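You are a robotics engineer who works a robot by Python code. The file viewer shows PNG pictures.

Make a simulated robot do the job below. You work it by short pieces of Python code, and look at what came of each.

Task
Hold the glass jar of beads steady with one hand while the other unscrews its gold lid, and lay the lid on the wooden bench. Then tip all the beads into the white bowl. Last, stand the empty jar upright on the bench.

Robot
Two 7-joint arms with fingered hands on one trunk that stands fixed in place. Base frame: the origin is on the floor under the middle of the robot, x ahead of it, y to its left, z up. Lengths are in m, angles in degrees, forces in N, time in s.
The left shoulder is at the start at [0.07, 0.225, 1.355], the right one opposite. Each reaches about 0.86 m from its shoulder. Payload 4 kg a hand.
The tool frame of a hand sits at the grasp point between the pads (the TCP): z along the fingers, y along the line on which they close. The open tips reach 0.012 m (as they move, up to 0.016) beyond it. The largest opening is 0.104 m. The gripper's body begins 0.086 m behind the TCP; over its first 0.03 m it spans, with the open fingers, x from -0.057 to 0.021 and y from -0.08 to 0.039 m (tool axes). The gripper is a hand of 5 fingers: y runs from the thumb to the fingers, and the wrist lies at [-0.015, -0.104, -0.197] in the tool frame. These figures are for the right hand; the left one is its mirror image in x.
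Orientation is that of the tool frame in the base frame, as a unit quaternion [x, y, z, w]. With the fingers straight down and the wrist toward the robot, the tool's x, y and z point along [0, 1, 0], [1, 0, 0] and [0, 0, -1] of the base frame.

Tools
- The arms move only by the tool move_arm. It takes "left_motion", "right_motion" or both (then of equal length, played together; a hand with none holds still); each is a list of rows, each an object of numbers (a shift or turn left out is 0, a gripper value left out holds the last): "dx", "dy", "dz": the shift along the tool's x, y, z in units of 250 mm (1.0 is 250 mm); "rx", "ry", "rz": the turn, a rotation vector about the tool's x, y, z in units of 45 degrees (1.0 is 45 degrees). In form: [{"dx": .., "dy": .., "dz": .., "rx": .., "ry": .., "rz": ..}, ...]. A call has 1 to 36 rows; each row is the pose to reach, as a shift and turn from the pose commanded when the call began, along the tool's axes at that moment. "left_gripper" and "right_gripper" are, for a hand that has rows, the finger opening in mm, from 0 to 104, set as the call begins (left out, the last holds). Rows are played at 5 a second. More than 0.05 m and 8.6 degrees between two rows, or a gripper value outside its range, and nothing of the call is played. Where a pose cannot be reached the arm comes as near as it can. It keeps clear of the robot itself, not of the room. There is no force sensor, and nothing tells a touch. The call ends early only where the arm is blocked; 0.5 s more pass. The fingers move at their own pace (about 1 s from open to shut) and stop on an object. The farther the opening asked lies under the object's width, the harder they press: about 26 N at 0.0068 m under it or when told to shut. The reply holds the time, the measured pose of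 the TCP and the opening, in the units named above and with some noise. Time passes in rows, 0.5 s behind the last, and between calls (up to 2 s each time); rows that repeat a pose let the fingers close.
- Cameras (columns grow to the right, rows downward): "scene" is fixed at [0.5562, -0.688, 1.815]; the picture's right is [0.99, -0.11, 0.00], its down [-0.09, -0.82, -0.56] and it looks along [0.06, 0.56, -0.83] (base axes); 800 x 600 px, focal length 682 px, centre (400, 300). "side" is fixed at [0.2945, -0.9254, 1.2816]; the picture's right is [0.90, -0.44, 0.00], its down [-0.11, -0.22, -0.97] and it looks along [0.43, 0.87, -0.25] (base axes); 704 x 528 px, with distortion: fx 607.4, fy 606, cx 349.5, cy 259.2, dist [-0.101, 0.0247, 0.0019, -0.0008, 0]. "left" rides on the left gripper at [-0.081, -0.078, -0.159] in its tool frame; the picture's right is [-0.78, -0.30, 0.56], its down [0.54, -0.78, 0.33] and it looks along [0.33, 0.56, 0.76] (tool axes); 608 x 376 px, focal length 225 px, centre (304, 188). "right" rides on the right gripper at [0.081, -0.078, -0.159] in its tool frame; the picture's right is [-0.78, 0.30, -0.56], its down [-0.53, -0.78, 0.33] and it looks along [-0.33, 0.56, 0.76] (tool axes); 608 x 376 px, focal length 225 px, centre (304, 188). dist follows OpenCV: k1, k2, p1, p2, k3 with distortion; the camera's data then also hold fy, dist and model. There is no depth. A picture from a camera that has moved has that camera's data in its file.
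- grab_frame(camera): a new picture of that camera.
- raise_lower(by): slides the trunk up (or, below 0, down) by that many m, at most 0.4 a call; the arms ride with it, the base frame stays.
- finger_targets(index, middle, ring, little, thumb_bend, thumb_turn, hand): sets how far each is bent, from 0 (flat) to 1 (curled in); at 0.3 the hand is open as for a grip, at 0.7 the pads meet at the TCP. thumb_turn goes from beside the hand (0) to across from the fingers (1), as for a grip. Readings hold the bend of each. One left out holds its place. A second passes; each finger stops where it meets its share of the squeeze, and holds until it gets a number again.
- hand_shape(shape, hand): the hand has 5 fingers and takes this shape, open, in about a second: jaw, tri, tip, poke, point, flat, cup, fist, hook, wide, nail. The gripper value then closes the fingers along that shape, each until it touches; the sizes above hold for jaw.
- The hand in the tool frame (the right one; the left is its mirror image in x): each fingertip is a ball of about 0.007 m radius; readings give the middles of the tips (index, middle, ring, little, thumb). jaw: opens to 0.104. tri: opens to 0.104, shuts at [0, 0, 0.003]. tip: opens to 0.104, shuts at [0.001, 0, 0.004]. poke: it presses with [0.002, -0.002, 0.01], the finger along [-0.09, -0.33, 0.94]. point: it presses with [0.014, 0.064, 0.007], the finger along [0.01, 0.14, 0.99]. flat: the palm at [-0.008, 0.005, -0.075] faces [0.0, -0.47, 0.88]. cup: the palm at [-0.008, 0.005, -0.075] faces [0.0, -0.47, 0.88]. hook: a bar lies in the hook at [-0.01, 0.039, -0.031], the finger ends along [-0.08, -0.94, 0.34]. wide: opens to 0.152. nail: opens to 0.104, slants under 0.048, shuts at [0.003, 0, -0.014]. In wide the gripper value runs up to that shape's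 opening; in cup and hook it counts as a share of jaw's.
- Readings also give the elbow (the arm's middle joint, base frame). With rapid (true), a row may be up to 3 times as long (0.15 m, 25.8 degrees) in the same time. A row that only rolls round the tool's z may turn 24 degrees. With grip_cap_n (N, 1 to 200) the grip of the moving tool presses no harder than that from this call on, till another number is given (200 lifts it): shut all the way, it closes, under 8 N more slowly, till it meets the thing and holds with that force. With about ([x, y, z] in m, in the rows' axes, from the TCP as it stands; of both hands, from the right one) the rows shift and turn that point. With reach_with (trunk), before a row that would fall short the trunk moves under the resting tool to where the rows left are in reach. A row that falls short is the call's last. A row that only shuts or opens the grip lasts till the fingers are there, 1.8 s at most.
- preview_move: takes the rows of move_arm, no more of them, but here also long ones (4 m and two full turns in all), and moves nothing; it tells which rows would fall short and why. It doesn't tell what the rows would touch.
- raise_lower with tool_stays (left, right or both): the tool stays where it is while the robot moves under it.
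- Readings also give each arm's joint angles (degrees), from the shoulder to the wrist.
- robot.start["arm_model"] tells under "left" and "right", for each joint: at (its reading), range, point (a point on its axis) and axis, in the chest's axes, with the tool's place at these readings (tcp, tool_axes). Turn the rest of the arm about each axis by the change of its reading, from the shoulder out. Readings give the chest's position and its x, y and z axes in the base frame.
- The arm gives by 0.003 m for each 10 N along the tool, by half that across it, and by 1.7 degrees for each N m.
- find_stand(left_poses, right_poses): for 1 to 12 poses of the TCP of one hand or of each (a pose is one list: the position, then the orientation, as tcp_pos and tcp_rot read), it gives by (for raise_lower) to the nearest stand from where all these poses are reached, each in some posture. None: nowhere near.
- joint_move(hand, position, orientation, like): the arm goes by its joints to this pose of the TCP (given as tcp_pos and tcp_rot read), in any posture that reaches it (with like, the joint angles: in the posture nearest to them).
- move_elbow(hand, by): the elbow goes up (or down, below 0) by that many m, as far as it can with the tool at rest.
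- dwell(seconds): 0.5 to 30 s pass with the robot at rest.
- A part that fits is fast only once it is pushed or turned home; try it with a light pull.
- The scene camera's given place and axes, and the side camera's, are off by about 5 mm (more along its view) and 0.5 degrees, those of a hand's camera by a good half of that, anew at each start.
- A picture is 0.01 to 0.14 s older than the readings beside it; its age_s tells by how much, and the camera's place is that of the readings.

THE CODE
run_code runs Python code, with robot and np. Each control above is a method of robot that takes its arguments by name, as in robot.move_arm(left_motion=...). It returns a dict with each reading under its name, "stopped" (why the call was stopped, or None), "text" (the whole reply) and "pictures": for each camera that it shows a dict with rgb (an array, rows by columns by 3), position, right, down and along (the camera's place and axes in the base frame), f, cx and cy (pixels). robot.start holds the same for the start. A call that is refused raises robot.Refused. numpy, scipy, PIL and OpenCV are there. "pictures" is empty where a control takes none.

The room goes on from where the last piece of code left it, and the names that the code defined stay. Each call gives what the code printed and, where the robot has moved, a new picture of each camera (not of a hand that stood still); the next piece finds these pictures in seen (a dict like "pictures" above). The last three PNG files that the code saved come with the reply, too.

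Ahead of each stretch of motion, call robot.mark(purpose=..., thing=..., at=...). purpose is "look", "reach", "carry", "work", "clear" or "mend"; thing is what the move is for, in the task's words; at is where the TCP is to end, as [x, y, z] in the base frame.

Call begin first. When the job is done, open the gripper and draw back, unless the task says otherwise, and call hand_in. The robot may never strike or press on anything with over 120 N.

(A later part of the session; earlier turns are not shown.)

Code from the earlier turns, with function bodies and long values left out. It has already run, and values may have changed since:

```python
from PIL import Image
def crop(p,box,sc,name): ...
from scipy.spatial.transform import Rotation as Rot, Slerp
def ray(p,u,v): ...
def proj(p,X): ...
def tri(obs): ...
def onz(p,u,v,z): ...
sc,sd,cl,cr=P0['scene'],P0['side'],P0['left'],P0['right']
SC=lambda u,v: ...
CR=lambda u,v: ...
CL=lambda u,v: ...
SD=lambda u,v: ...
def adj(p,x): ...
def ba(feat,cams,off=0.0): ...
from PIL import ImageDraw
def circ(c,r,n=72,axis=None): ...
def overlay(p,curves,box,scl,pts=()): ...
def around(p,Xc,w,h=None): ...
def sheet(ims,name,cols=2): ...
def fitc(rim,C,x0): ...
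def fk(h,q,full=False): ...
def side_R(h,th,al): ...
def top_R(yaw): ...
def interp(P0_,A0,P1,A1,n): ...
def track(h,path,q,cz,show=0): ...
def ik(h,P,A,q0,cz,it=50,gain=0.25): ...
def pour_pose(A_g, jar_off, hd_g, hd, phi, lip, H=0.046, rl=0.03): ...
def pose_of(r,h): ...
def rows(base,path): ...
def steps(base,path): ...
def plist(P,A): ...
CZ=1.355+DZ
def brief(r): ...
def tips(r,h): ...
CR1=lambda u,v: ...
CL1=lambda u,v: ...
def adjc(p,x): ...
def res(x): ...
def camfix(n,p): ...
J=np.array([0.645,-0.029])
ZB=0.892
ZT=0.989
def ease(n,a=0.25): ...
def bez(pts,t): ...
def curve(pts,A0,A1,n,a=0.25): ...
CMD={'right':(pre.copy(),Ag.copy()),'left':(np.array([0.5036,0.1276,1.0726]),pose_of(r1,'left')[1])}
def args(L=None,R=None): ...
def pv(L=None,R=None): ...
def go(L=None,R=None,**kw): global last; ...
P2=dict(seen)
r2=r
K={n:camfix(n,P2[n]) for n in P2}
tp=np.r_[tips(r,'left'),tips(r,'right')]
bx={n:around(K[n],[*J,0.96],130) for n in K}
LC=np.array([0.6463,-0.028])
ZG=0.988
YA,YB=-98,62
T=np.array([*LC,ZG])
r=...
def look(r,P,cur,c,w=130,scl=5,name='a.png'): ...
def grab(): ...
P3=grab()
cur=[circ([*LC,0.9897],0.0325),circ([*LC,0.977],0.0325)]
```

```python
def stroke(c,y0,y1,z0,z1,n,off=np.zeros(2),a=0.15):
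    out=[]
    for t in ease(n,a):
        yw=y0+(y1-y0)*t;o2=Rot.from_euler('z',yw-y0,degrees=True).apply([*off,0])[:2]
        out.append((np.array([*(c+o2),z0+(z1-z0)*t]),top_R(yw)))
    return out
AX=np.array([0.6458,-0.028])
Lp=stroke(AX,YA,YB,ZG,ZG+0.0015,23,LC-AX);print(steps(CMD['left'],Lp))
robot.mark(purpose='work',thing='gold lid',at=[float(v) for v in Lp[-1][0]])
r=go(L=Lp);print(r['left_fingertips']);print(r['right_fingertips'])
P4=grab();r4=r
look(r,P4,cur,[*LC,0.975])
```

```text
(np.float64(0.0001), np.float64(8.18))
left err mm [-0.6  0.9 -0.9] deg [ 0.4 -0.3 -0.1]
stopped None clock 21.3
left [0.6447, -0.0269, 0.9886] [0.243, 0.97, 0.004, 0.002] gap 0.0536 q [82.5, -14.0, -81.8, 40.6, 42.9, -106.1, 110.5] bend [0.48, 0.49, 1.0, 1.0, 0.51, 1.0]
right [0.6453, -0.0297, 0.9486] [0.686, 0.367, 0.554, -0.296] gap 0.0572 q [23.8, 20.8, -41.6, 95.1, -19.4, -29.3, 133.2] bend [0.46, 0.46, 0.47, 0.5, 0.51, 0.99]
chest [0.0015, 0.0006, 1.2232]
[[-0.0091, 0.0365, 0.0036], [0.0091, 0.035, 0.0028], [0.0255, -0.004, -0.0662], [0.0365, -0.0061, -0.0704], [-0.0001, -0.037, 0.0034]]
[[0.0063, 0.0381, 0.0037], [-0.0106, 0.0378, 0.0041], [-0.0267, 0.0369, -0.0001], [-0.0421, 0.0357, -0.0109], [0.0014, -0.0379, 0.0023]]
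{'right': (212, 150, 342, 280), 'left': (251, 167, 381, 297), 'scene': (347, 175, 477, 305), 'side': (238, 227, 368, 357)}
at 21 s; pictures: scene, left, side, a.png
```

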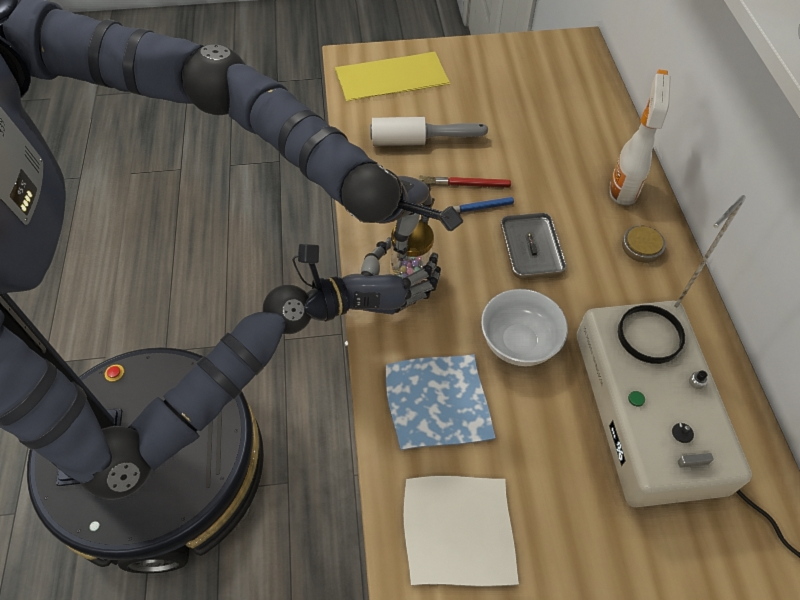

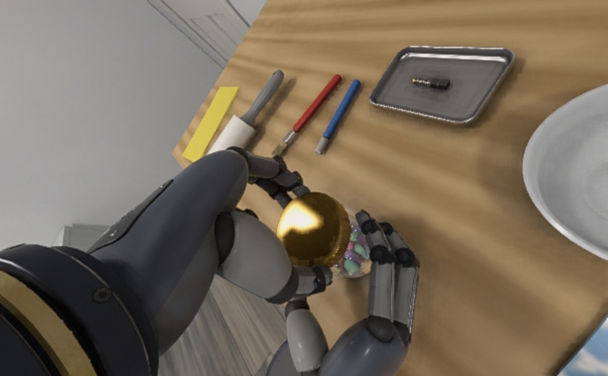

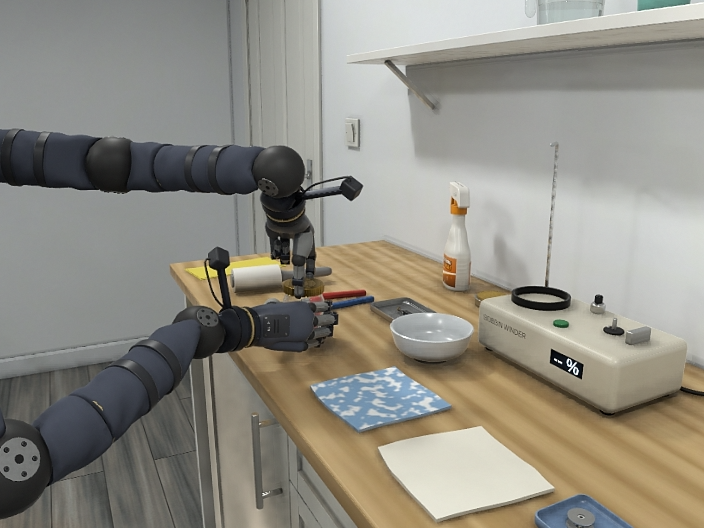

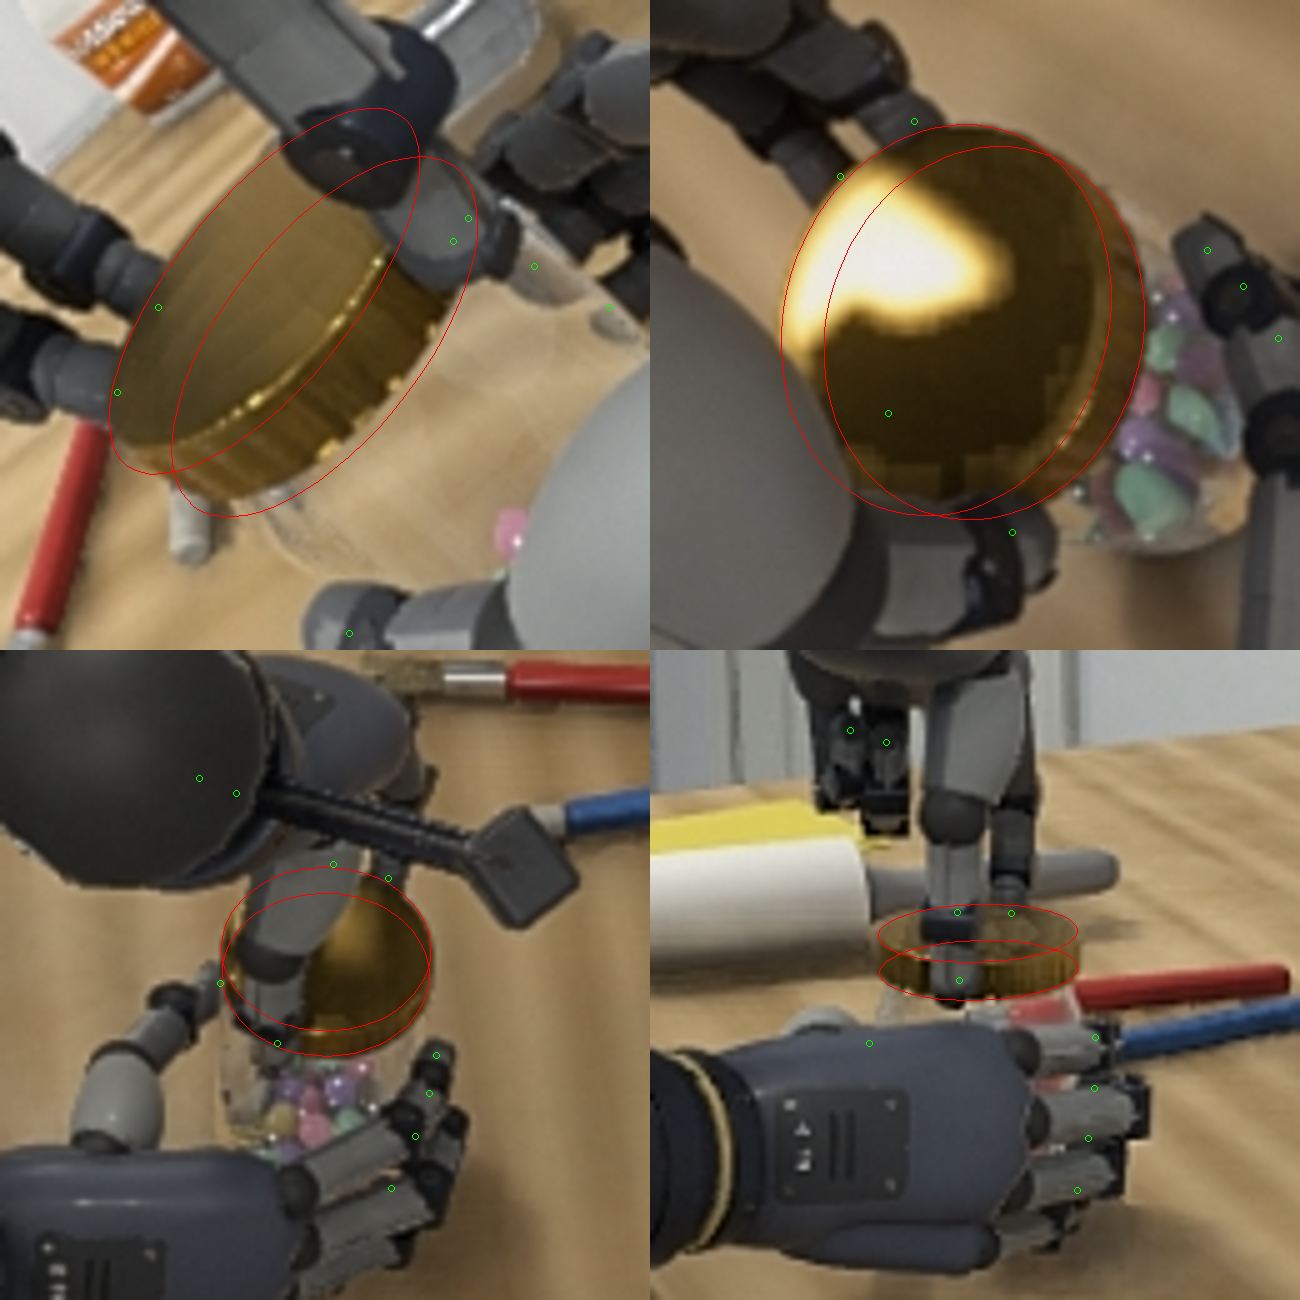

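```python
def cmp(Ps,n,box,scl,name,cols=None):
    ims=[]
    for P in Ps:
        im=Image.fromarray(P[n]['rgb']).crop(box);im=im.resize((im.width*scl,im.height*scl),Image.BICUBIC);d=ImageDraw.Draw(im)
        for k in range(0,im.width,10*scl):d.line([(k,0),(k,im.height)],fill=(0,255,255))
        for k in range(0,im.height,10*scl):d.line([(0,k),(im.width,k)],fill=(0,255,255))
        ims.append(im)
    sheet(ims,name,cols or len(ims))
cmp([P2,P3,P4],'right',(228,165,318,275),6,'a.png')
cmp([P2,P3,P4],'side',(275,270,335,310),9,'b.png')
```

```text
at 21 s; pictures: a.png, b.png
```

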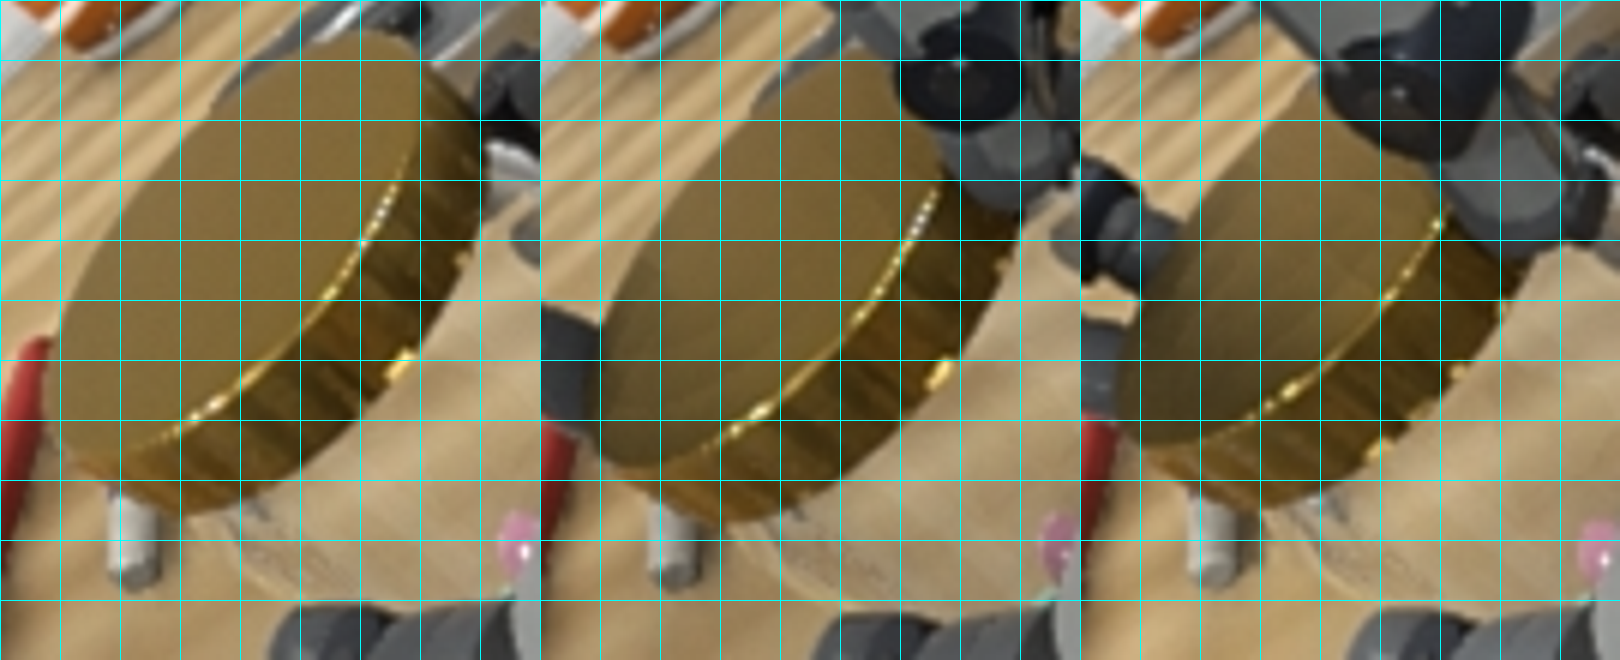

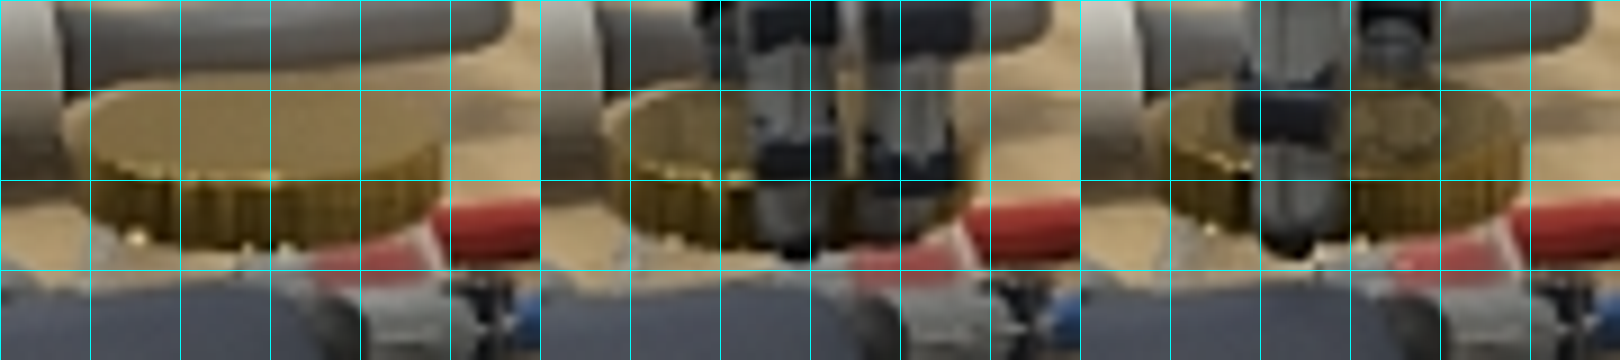

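```python
def regrip(z):
    T=np.array([*AX,z])
    robot.mark(purpose='reach',thing='gold lid',at=[float(v) for v in T])
    c0=CMD['left']
    Lp=[c0]+stroke(AX,YB,YA,c0[0][2],z,23,a=0.18)
    Lp=[Lp[0]]+Lp[1:]
    r=go(L=Lp,left_gripper=80)
    assert r['stopped'] is None and np.linalg.norm(pose_of(r,'left')[0]-T)<0.003
    r=go(L=[CMD['left']],left_gripper=48);print(r['left_fingertips'])
    return r
r=regrip(ZG+0.002)
assert 0.05<r['left_finger_gap']<0.06
Lp=stroke(AX,YA,YB,ZG+0.002,ZG+0.0042,23)
robot.mark(purpose='work',thing='gold lid',at=[float(v) for v in Lp[-1][0]])
r=go(L=Lp);print(r['left_fingertips']);print(r['right_fingertips'])
P5=grab();r5=r
cmp([P3,P4,P5],'right',(228,165,318,275),6,'a.png')
cmp([P3,P4,P5],'side',(275,270,335,310),9,'b.png')
cmp([P4,P5],'left',(265,180,385,290),6,'c.png')
```

```text
left err mm [ 1.3  0.7 -0.3] deg [ 0.   0.1 -0.1]
stopped None clock 27.4
left [0.6471, -0.0273, 0.9897] [0.998, -0.071, -0.001, 0.0] gap 0.0788 q [80.8, 0.6, -69.4, 32.4, 102.5, -79.8, -70.9] bend [0.39, 0.4, 0.95, 0.96, 0.4, 0.99]
right [0.6452, -0.0296, 0.9484] [0.686, 0.366, 0.556, -0.295] gap 0.0573 q [23.3, 20.4, -41.2, 94.7, -20.1, -28.8, 133.3] bend [0.46, 0.46, 0.47, 0.5, 0.51, 0.99]
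chest [-0.0002, -0.0013, 1.2252]
left err mm [1.7 1.8 0. ] deg [0.2 0.2 0.1]
stopped None clock 28.7
left [0.6475, -0.0262, 0.99] [0.998, -0.069, -0.002, -0.002] gap 0.0541 q [80.8, 0.6, -69.5, 32.4, 102.4, -79.8, -70.7] bend [0.47, 0.47, 0.99, 1.0, 0.5, 1.0]
right [0.6452, -0.0296, 0.9483] [0.686, 0.368, 0.555, -0.294] gap 0.0573 q [23.3, 20.5, -41.2, 94.7, -20.2, -28.8, 133.3] bend [0.46, 0.46, 0.47, 0.5, 0.51, 1.0]
chest [-0.0001, -0.0011, 1.2252]
[[-0.0087, 0.0372, 0.0051], [0.0088, 0.037, 0.0042], [0.0242, -0.0066, -0.061], [0.0358, -0.0065, -0.067], [-0.0004, -0.0358, 0.0022]]
left err mm [-0.5 -0.7  0.6] deg [-0.1  0.  -0.1]
stopped None clock 33.6
left [0.6453, -0.0287, 0.9928] [0.243, 0.97, -0.001, 0.0] gap 0.0533 q [84.4, -14.1, -85.7, 39.7, 48.1, -104.5, 111.2] bend [0.48, 0.48, 1.0, 1.0, 0.54, 1.0]
right [0.645, -0.0295, 0.9485] [0.686, 0.368, 0.555, -0.294] gap 0.0573 q [23.4, 20.6, -41.4, 94.9, -20.1, -29.0, 133.4] bend [0.47, 0.46, 0.48, 0.5, 0.5, 1.0]
chest [0.0007, -0.0, 1.2248]
[[-0.009, 0.0357, 0.0044], [0.0095, 0.0358, 0.0028], [0.0254, -0.0039, -0.0645], [0.0366, -0.0063, -0.0711], [0.0001, -0.0368, 0.0031]]
[[0.0061, 0.0363, 0.0046], [-0.0113, 0.0376, 0.0042], [-0.0283, 0.0363, 0.0006], [-0.0421, 0.0357, -0.0109], [0.0004, -0.0373, 0.003]]
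at 34 s; pictures: scene, side, a.png, b.png, c.png
```

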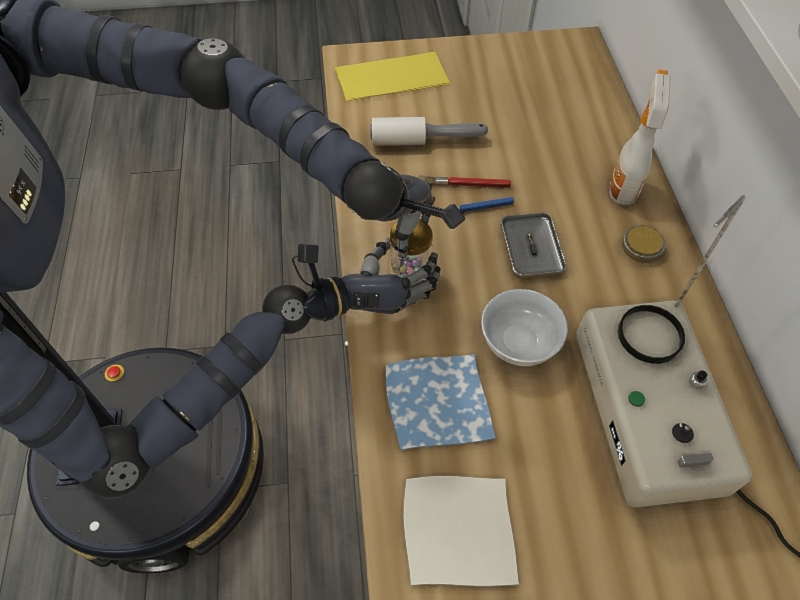

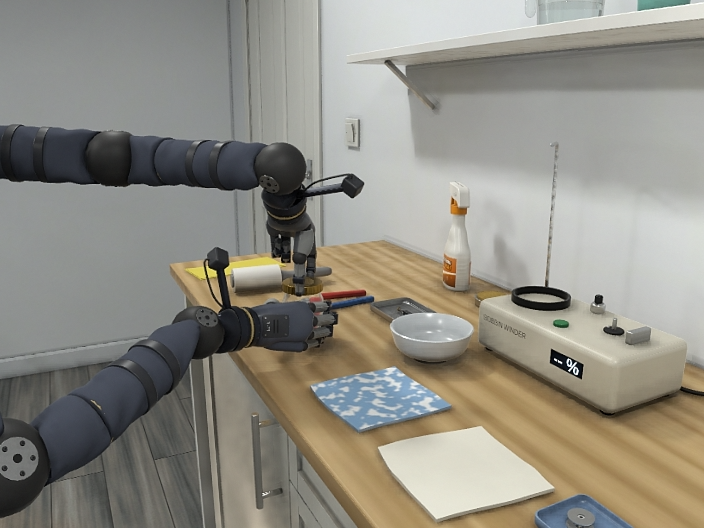

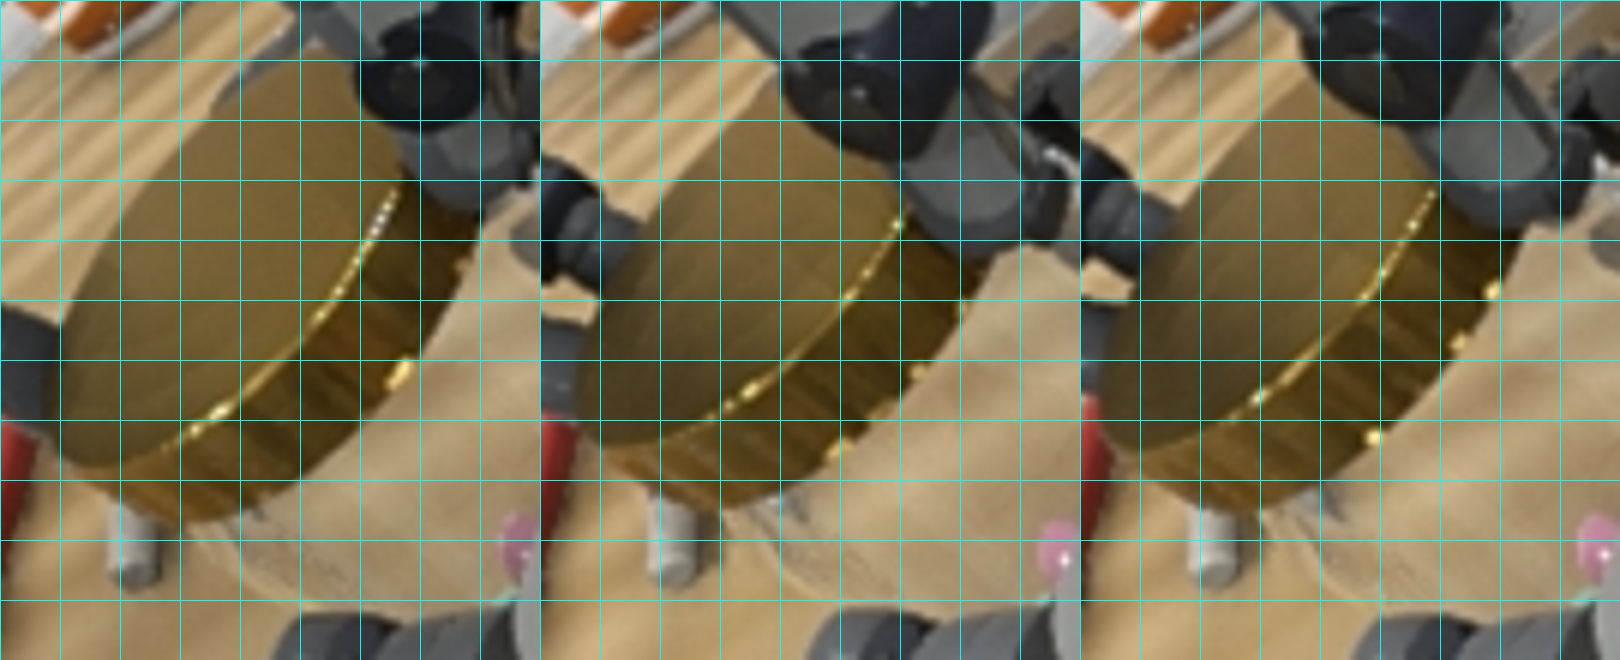

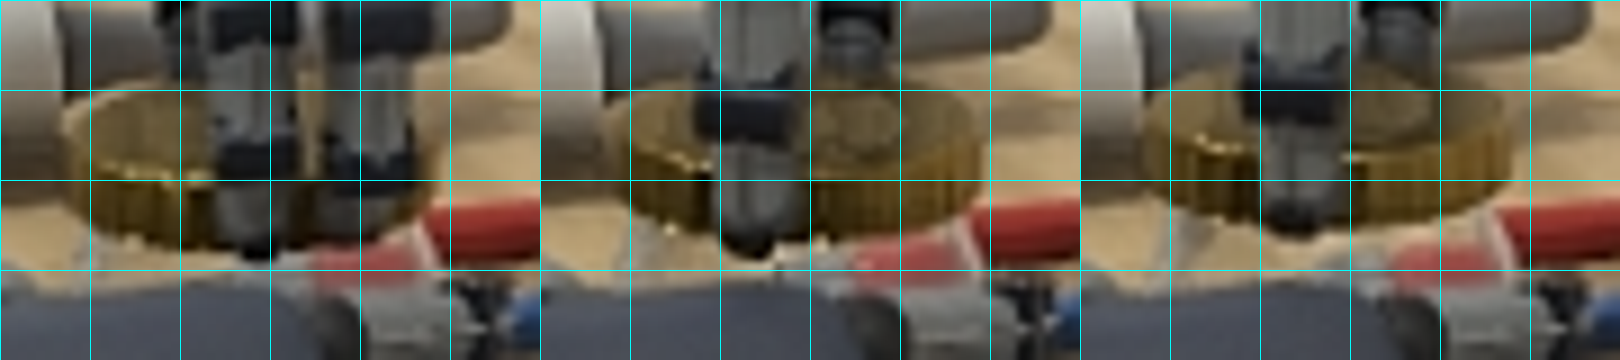

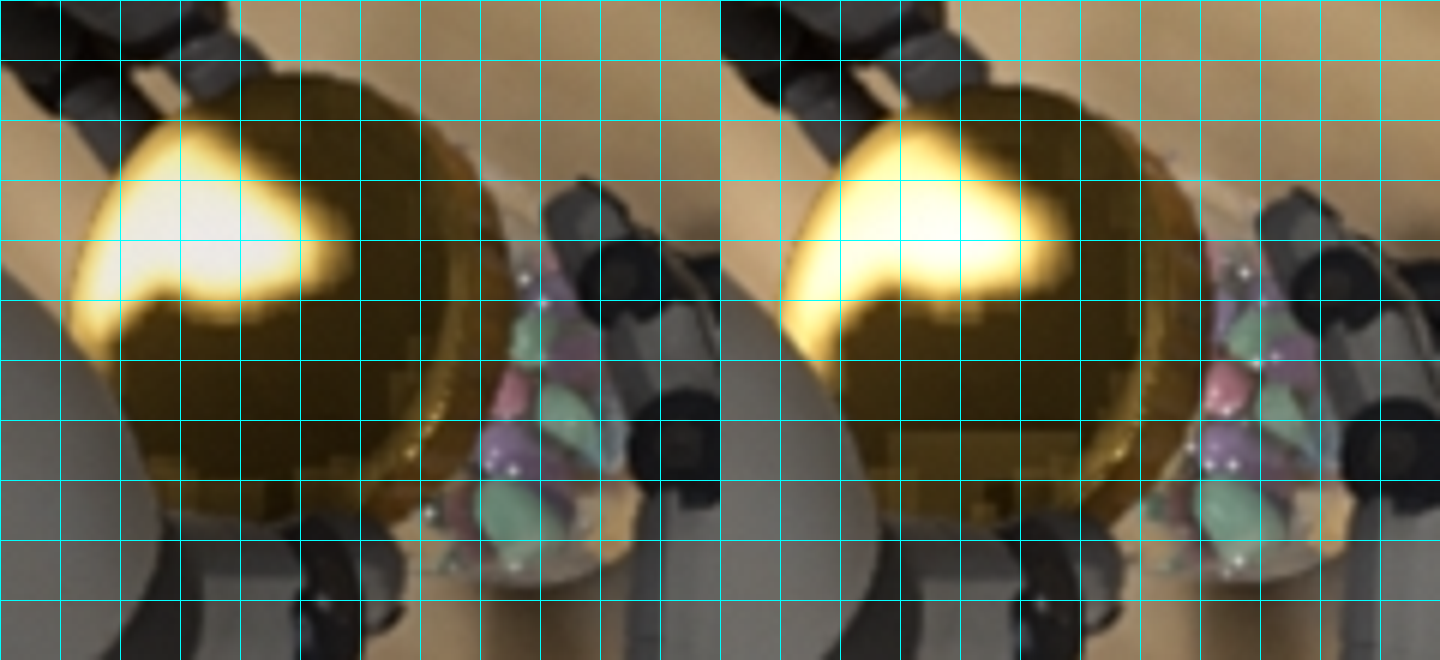

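```python
c0=CMD['left']
Lp=[(c0[0]+[0,0,z],c0[1]) for z in(0.0025,0.005)]
robot.mark(purpose='work',thing='gold lid',at=[float(v) for v in Lp[-1][0]])
r=go(L=Lp);print(r['left_fingertips']);print(r['right_fingertips'])
P6=grab();r6=r
cmp([P5,P6],'right',(218,155,338,295),6,'a.png')
cmp([P5,P6],'side',(265,265,345,355),9,'b.png')
cmp([P5,P6],'left',(265,180,385,290),6,'c.png')
```

```text
left err mm [-0.1  0.5 -1.1] deg [ 0.   0.  -0.2]
stopped None clock 34.2
left [0.6457, -0.0275, 0.9961] [0.244, 0.97, 0.0, 0.0] gap 0.0531 q [84.8, -13.8, -85.4, 40.5, 48.2, -105.1, 111.2] bend [0.48, 0.48, 1.0, 1.0, 0.54, 1.0]
right [0.645, -0.0295, 0.9486] [0.686, 0.368, 0.555, -0.294] gap 0.0573 q [23.4, 20.6, -41.4, 94.9, -20.0, -29.0, 133.4] bend [0.47, 0.46, 0.48, 0.5, 0.5, 1.0]
chest [0.0006, 0.0001, 1.2248]
[[-0.009, 0.0357, 0.0044], [0.0095, 0.0358, 0.0028], [0.0254, -0.0039, -0.0645], [0.0366, -0.0063, -0.0711], [0.0009, -0.037, 0.0028]]
[[0.0061, 0.0363, 0.0046], [-0.0113, 0.0376, 0.0042], [-0.0283, 0.0363, 0.0006], [-0.0421, 0.0357, -0.0109], [0.0004, -0.0373, 0.003]]
at 34 s; pictures: scene, left, side, a.png, b.png, c.png
```

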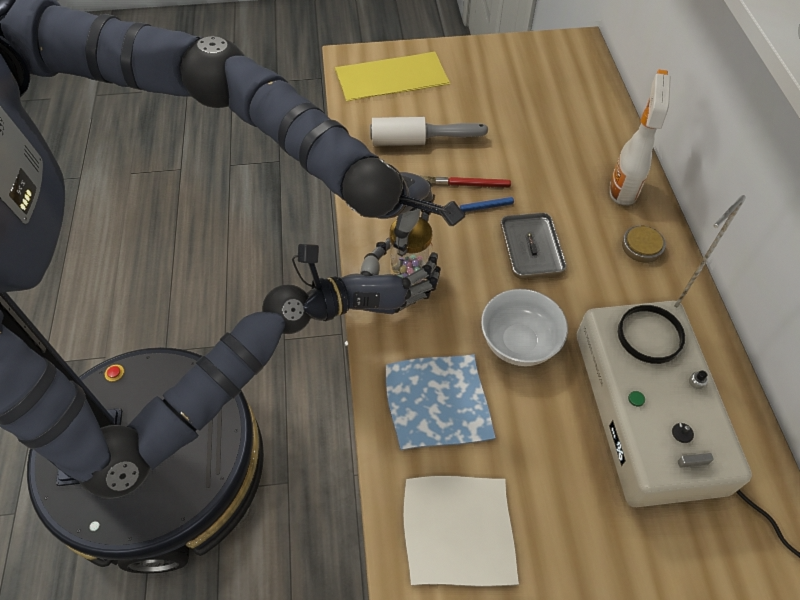

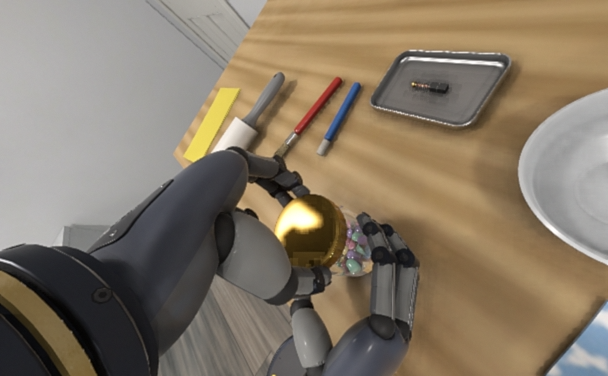

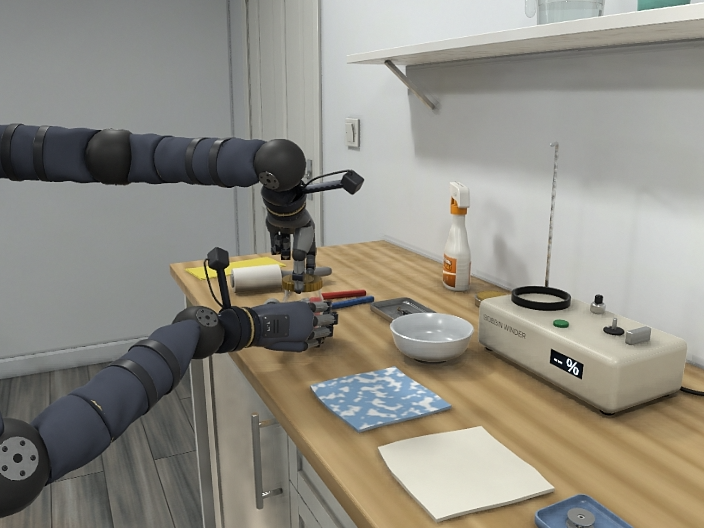

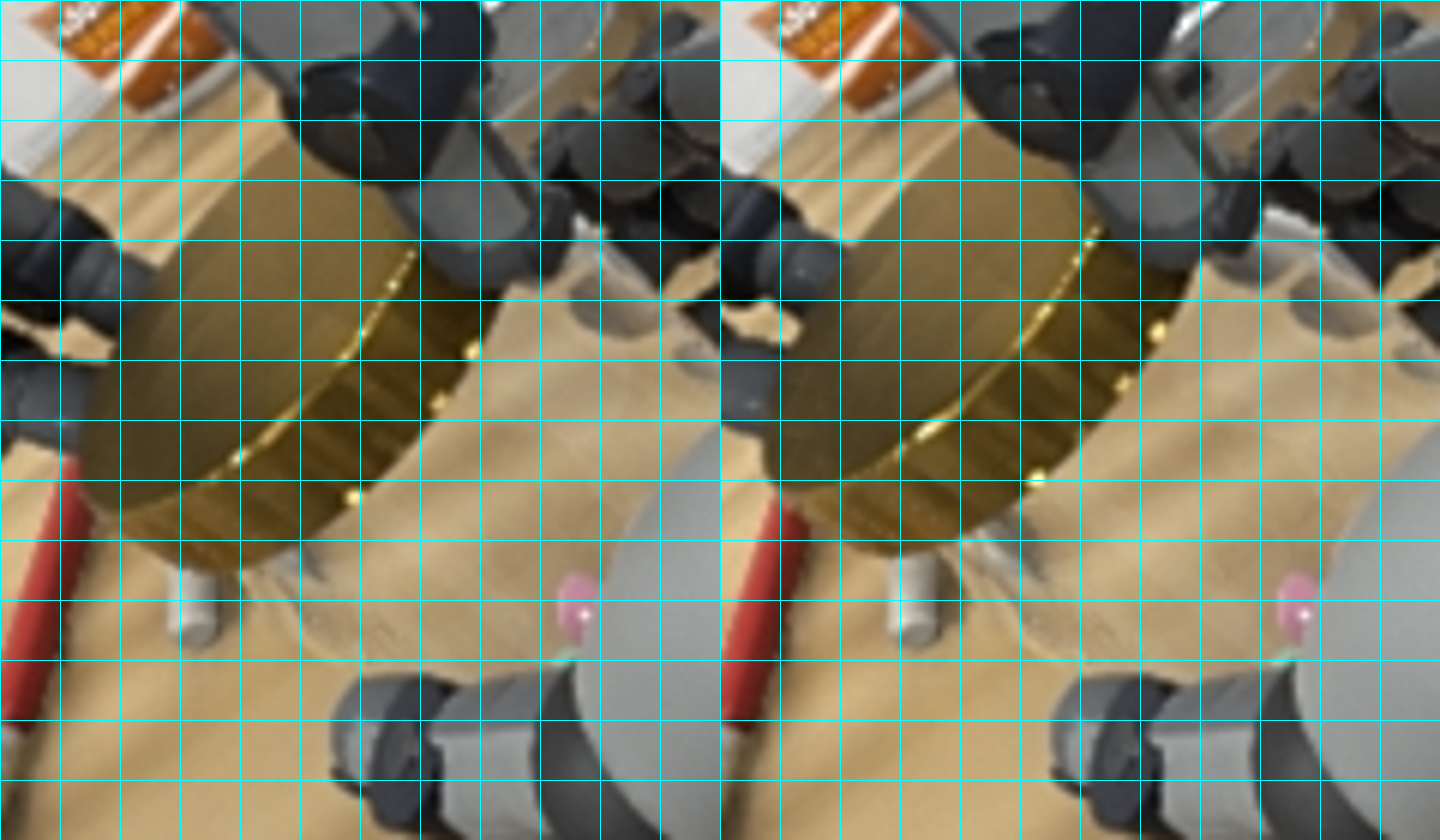

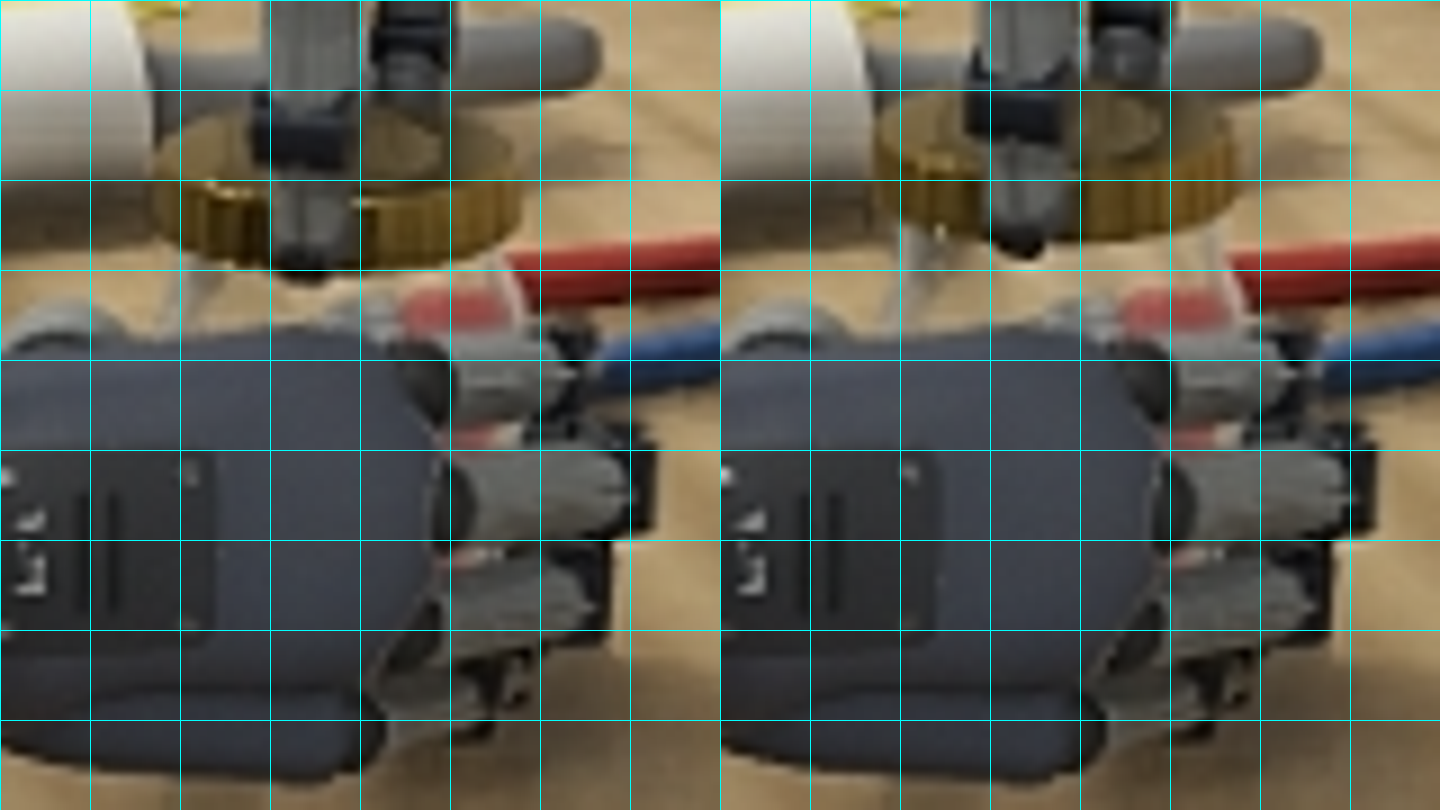

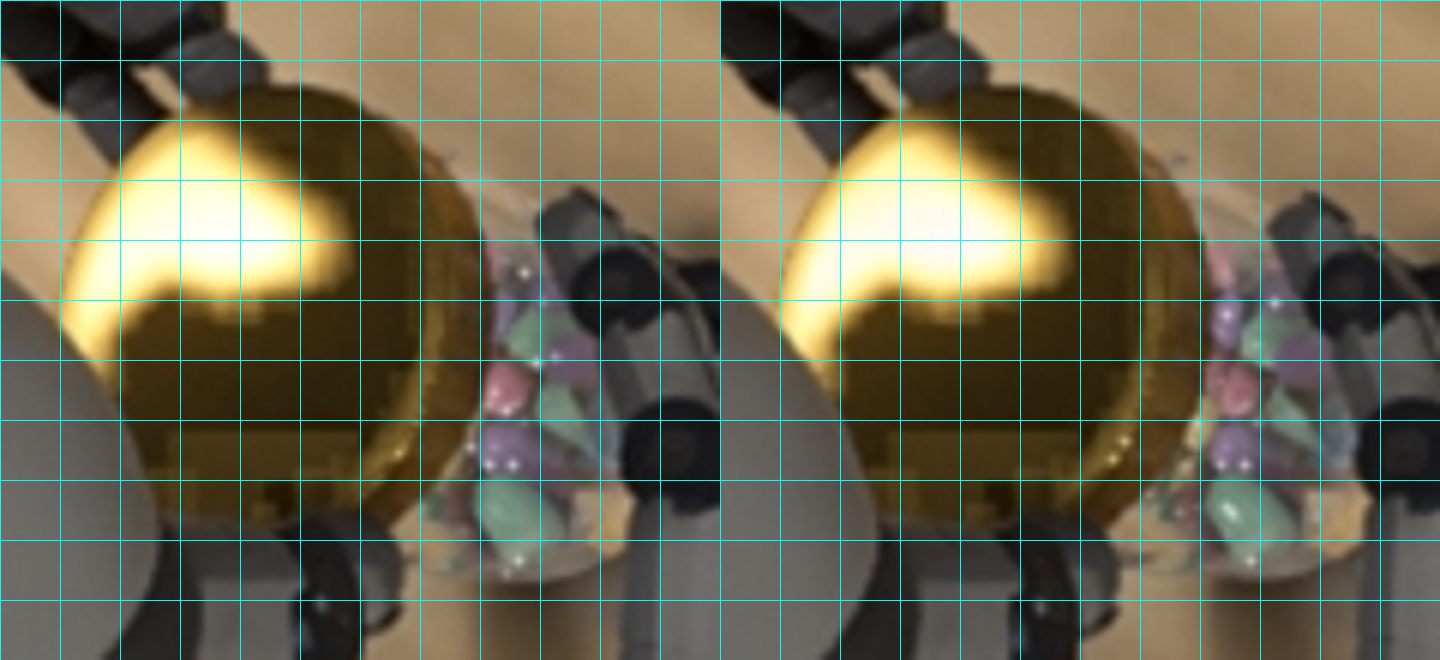

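```python
LP=np.array([0.615,0.105,0.9040]);YL=-35
c0=CMD['left'];n=24
ts=ease(n,0.25)
pts=[c0[0],c0[0]+[0,0,0.07],c0[0]+[0,0.0,0.075],[*LP[:2],1.07],[*LP[:2],1.0],[*LP[:2],0.93],LP]
sm=lambda u:(lambda v:v*v*(3-2*v))(np.clip(u,0,1))
u=np.clip((np.arange(1,n+1)-2)/19,0,1)
Lp=[(bez(pts,t),top_R(YB+(YL-YB)*sm(w))) for t,w in zip(ts,u)]
for P,A in Lp:print(P.round(3),round(np.degrees(np.arctan2(A[1,1],A[0,1]))))
pv(L=Lp)
K={n:camfix(n,P2[n]) for n in P2}
overlay(camfix('scene',sc),[circ([*LP[:2],ZB],0.0325),circ([*LP[:2],ZB],0.058)],(320,100,540,300),4).save('a.png')
```

```text
[ 0.646 -0.028  0.999] 62
[ 0.646 -0.028  1.005] 62
[ 0.646 -0.028  1.013] 61
[ 0.646 -0.027  1.023] 59
[ 0.645 -0.025  1.034] 56
[ 0.644 -0.02   1.044] 51
[ 0.642 -0.011  1.051] 45
[0.639 0.001 1.055] 39
[0.636 0.015 1.055] 32
[0.632 0.03  1.052] 25
[0.629 0.045 1.046] 17
[0.626 0.059 1.037] 10
[0.623 0.072 1.025] 2
[0.62  0.083 1.011] -5
[0.618 0.092 0.996] -12
[0.617 0.098 0.979] -18
[0.616 0.102 0.961] -24
[0.615 0.104 0.944] -29
[0.615 0.105 0.929] -32
[0.615 0.105 0.919] -34
[0.615 0.105 0.912] -35
[0.615 0.105 0.907] -35
[0.615 0.105 0.905] -35
[0.615 0.105 0.904] -35
[(np.float64(0.0181), np.float64(7.65))]
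every row is in reach
left fingertips at the last pose, as now bent (base frame): [[0.64, 0.077, 0.9], [0.65, 0.092, 0.901], [0.626, 0.128, 0.969], [0.632, 0.139, 0.975], [0.586, 0.128, 0.901]]
at 34 s; pictures: scene, side, a.png
```

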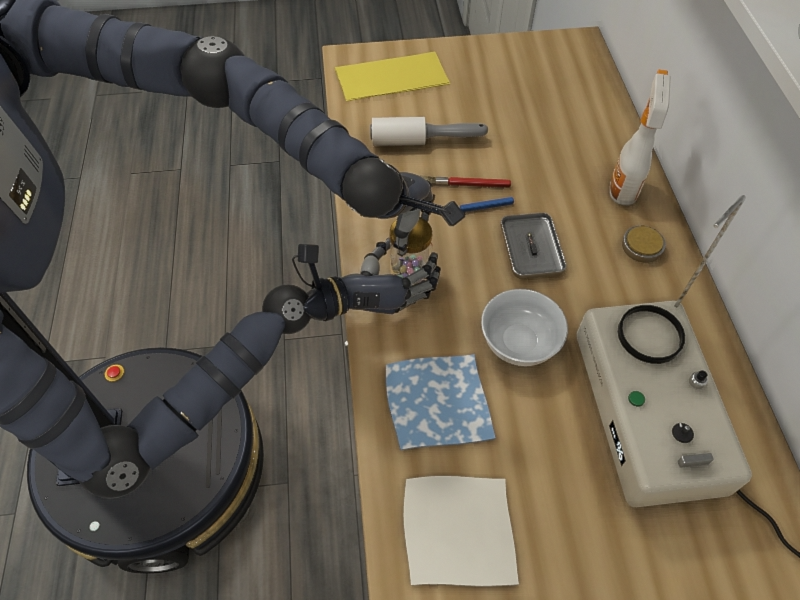

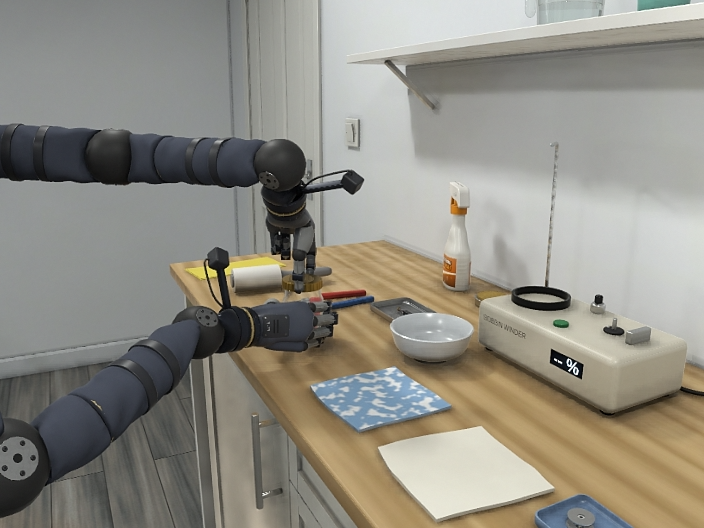

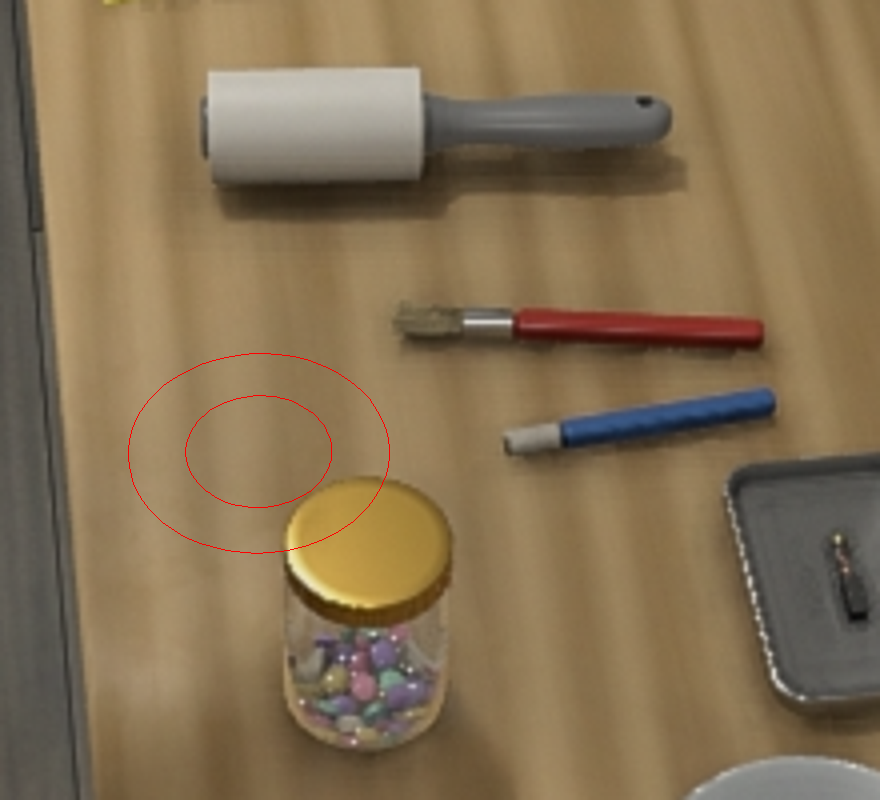

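```python
robot.mark(purpose='carry',thing='gold lid',at=[float(v) for v in LP])
r=go(L=Lp);print(r['left_fingertips'])
P7=grab();r7=r
cur=[circ([*LP[:2],ZB],0.0325),circ([*LP[:2],ZB+0.013],0.0325)]
look(r,P7,cur,[*LP[:2],0.9],w=110,scl=6)
cur=[circ([*J,0.986],0.029),circ([*J,0.965],0.033),circ([*J,ZB+0.002],0.033)]
look(r,P7,cur,[*J,0.96],w=130,scl=5,name='b.png')
```

```text
left err mm [0.  0.1 1.1] deg [-0.1  0.1  0.2]
stopped None clock 39.4
left [0.615, 0.1051, 0.9051] [0.886, 0.463, -0.001, 0.0] gap 0.0538 q [75.9, 37.0, -91.2, 88.5, 64.0, -45.3, 24.9] bend [0.48, 0.48, 1.0, 1.0, 0.53, 1.0]
right [0.6452, -0.0295, 0.9486] [0.686, 0.368, 0.555, -0.294] gap 0.0573 q [23.3, 20.5, -41.3, 94.5, -20.4, -28.7, 133.5] bend [0.47, 0.46, 0.47, 0.5, 0.5, 1.0]
chest [-0.0004, -0.0002, 1.2269]
[[-0.009, 0.0357, 0.0044], [0.0085, 0.0358, 0.0038], [0.0254, -0.0039, -0.0645], [0.0366, -0.0063, -0.0711], [0.0002, -0.0374, 0.0031]]
{'right': (179, 298, 289, 408), 'left': (252, 176, 362, 286), 'scene': (329, 154, 439, 264), 'side': (207, 258, 317, 368)}
{'right': (226, 159, 356, 289), 'left': (254, -20, 384, 110), 'scene': (346, 181, 476, 311), 'side': (238, 236, 368, 366)}
at 39 s; pictures: scene, left, side, a.png, b.png
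```

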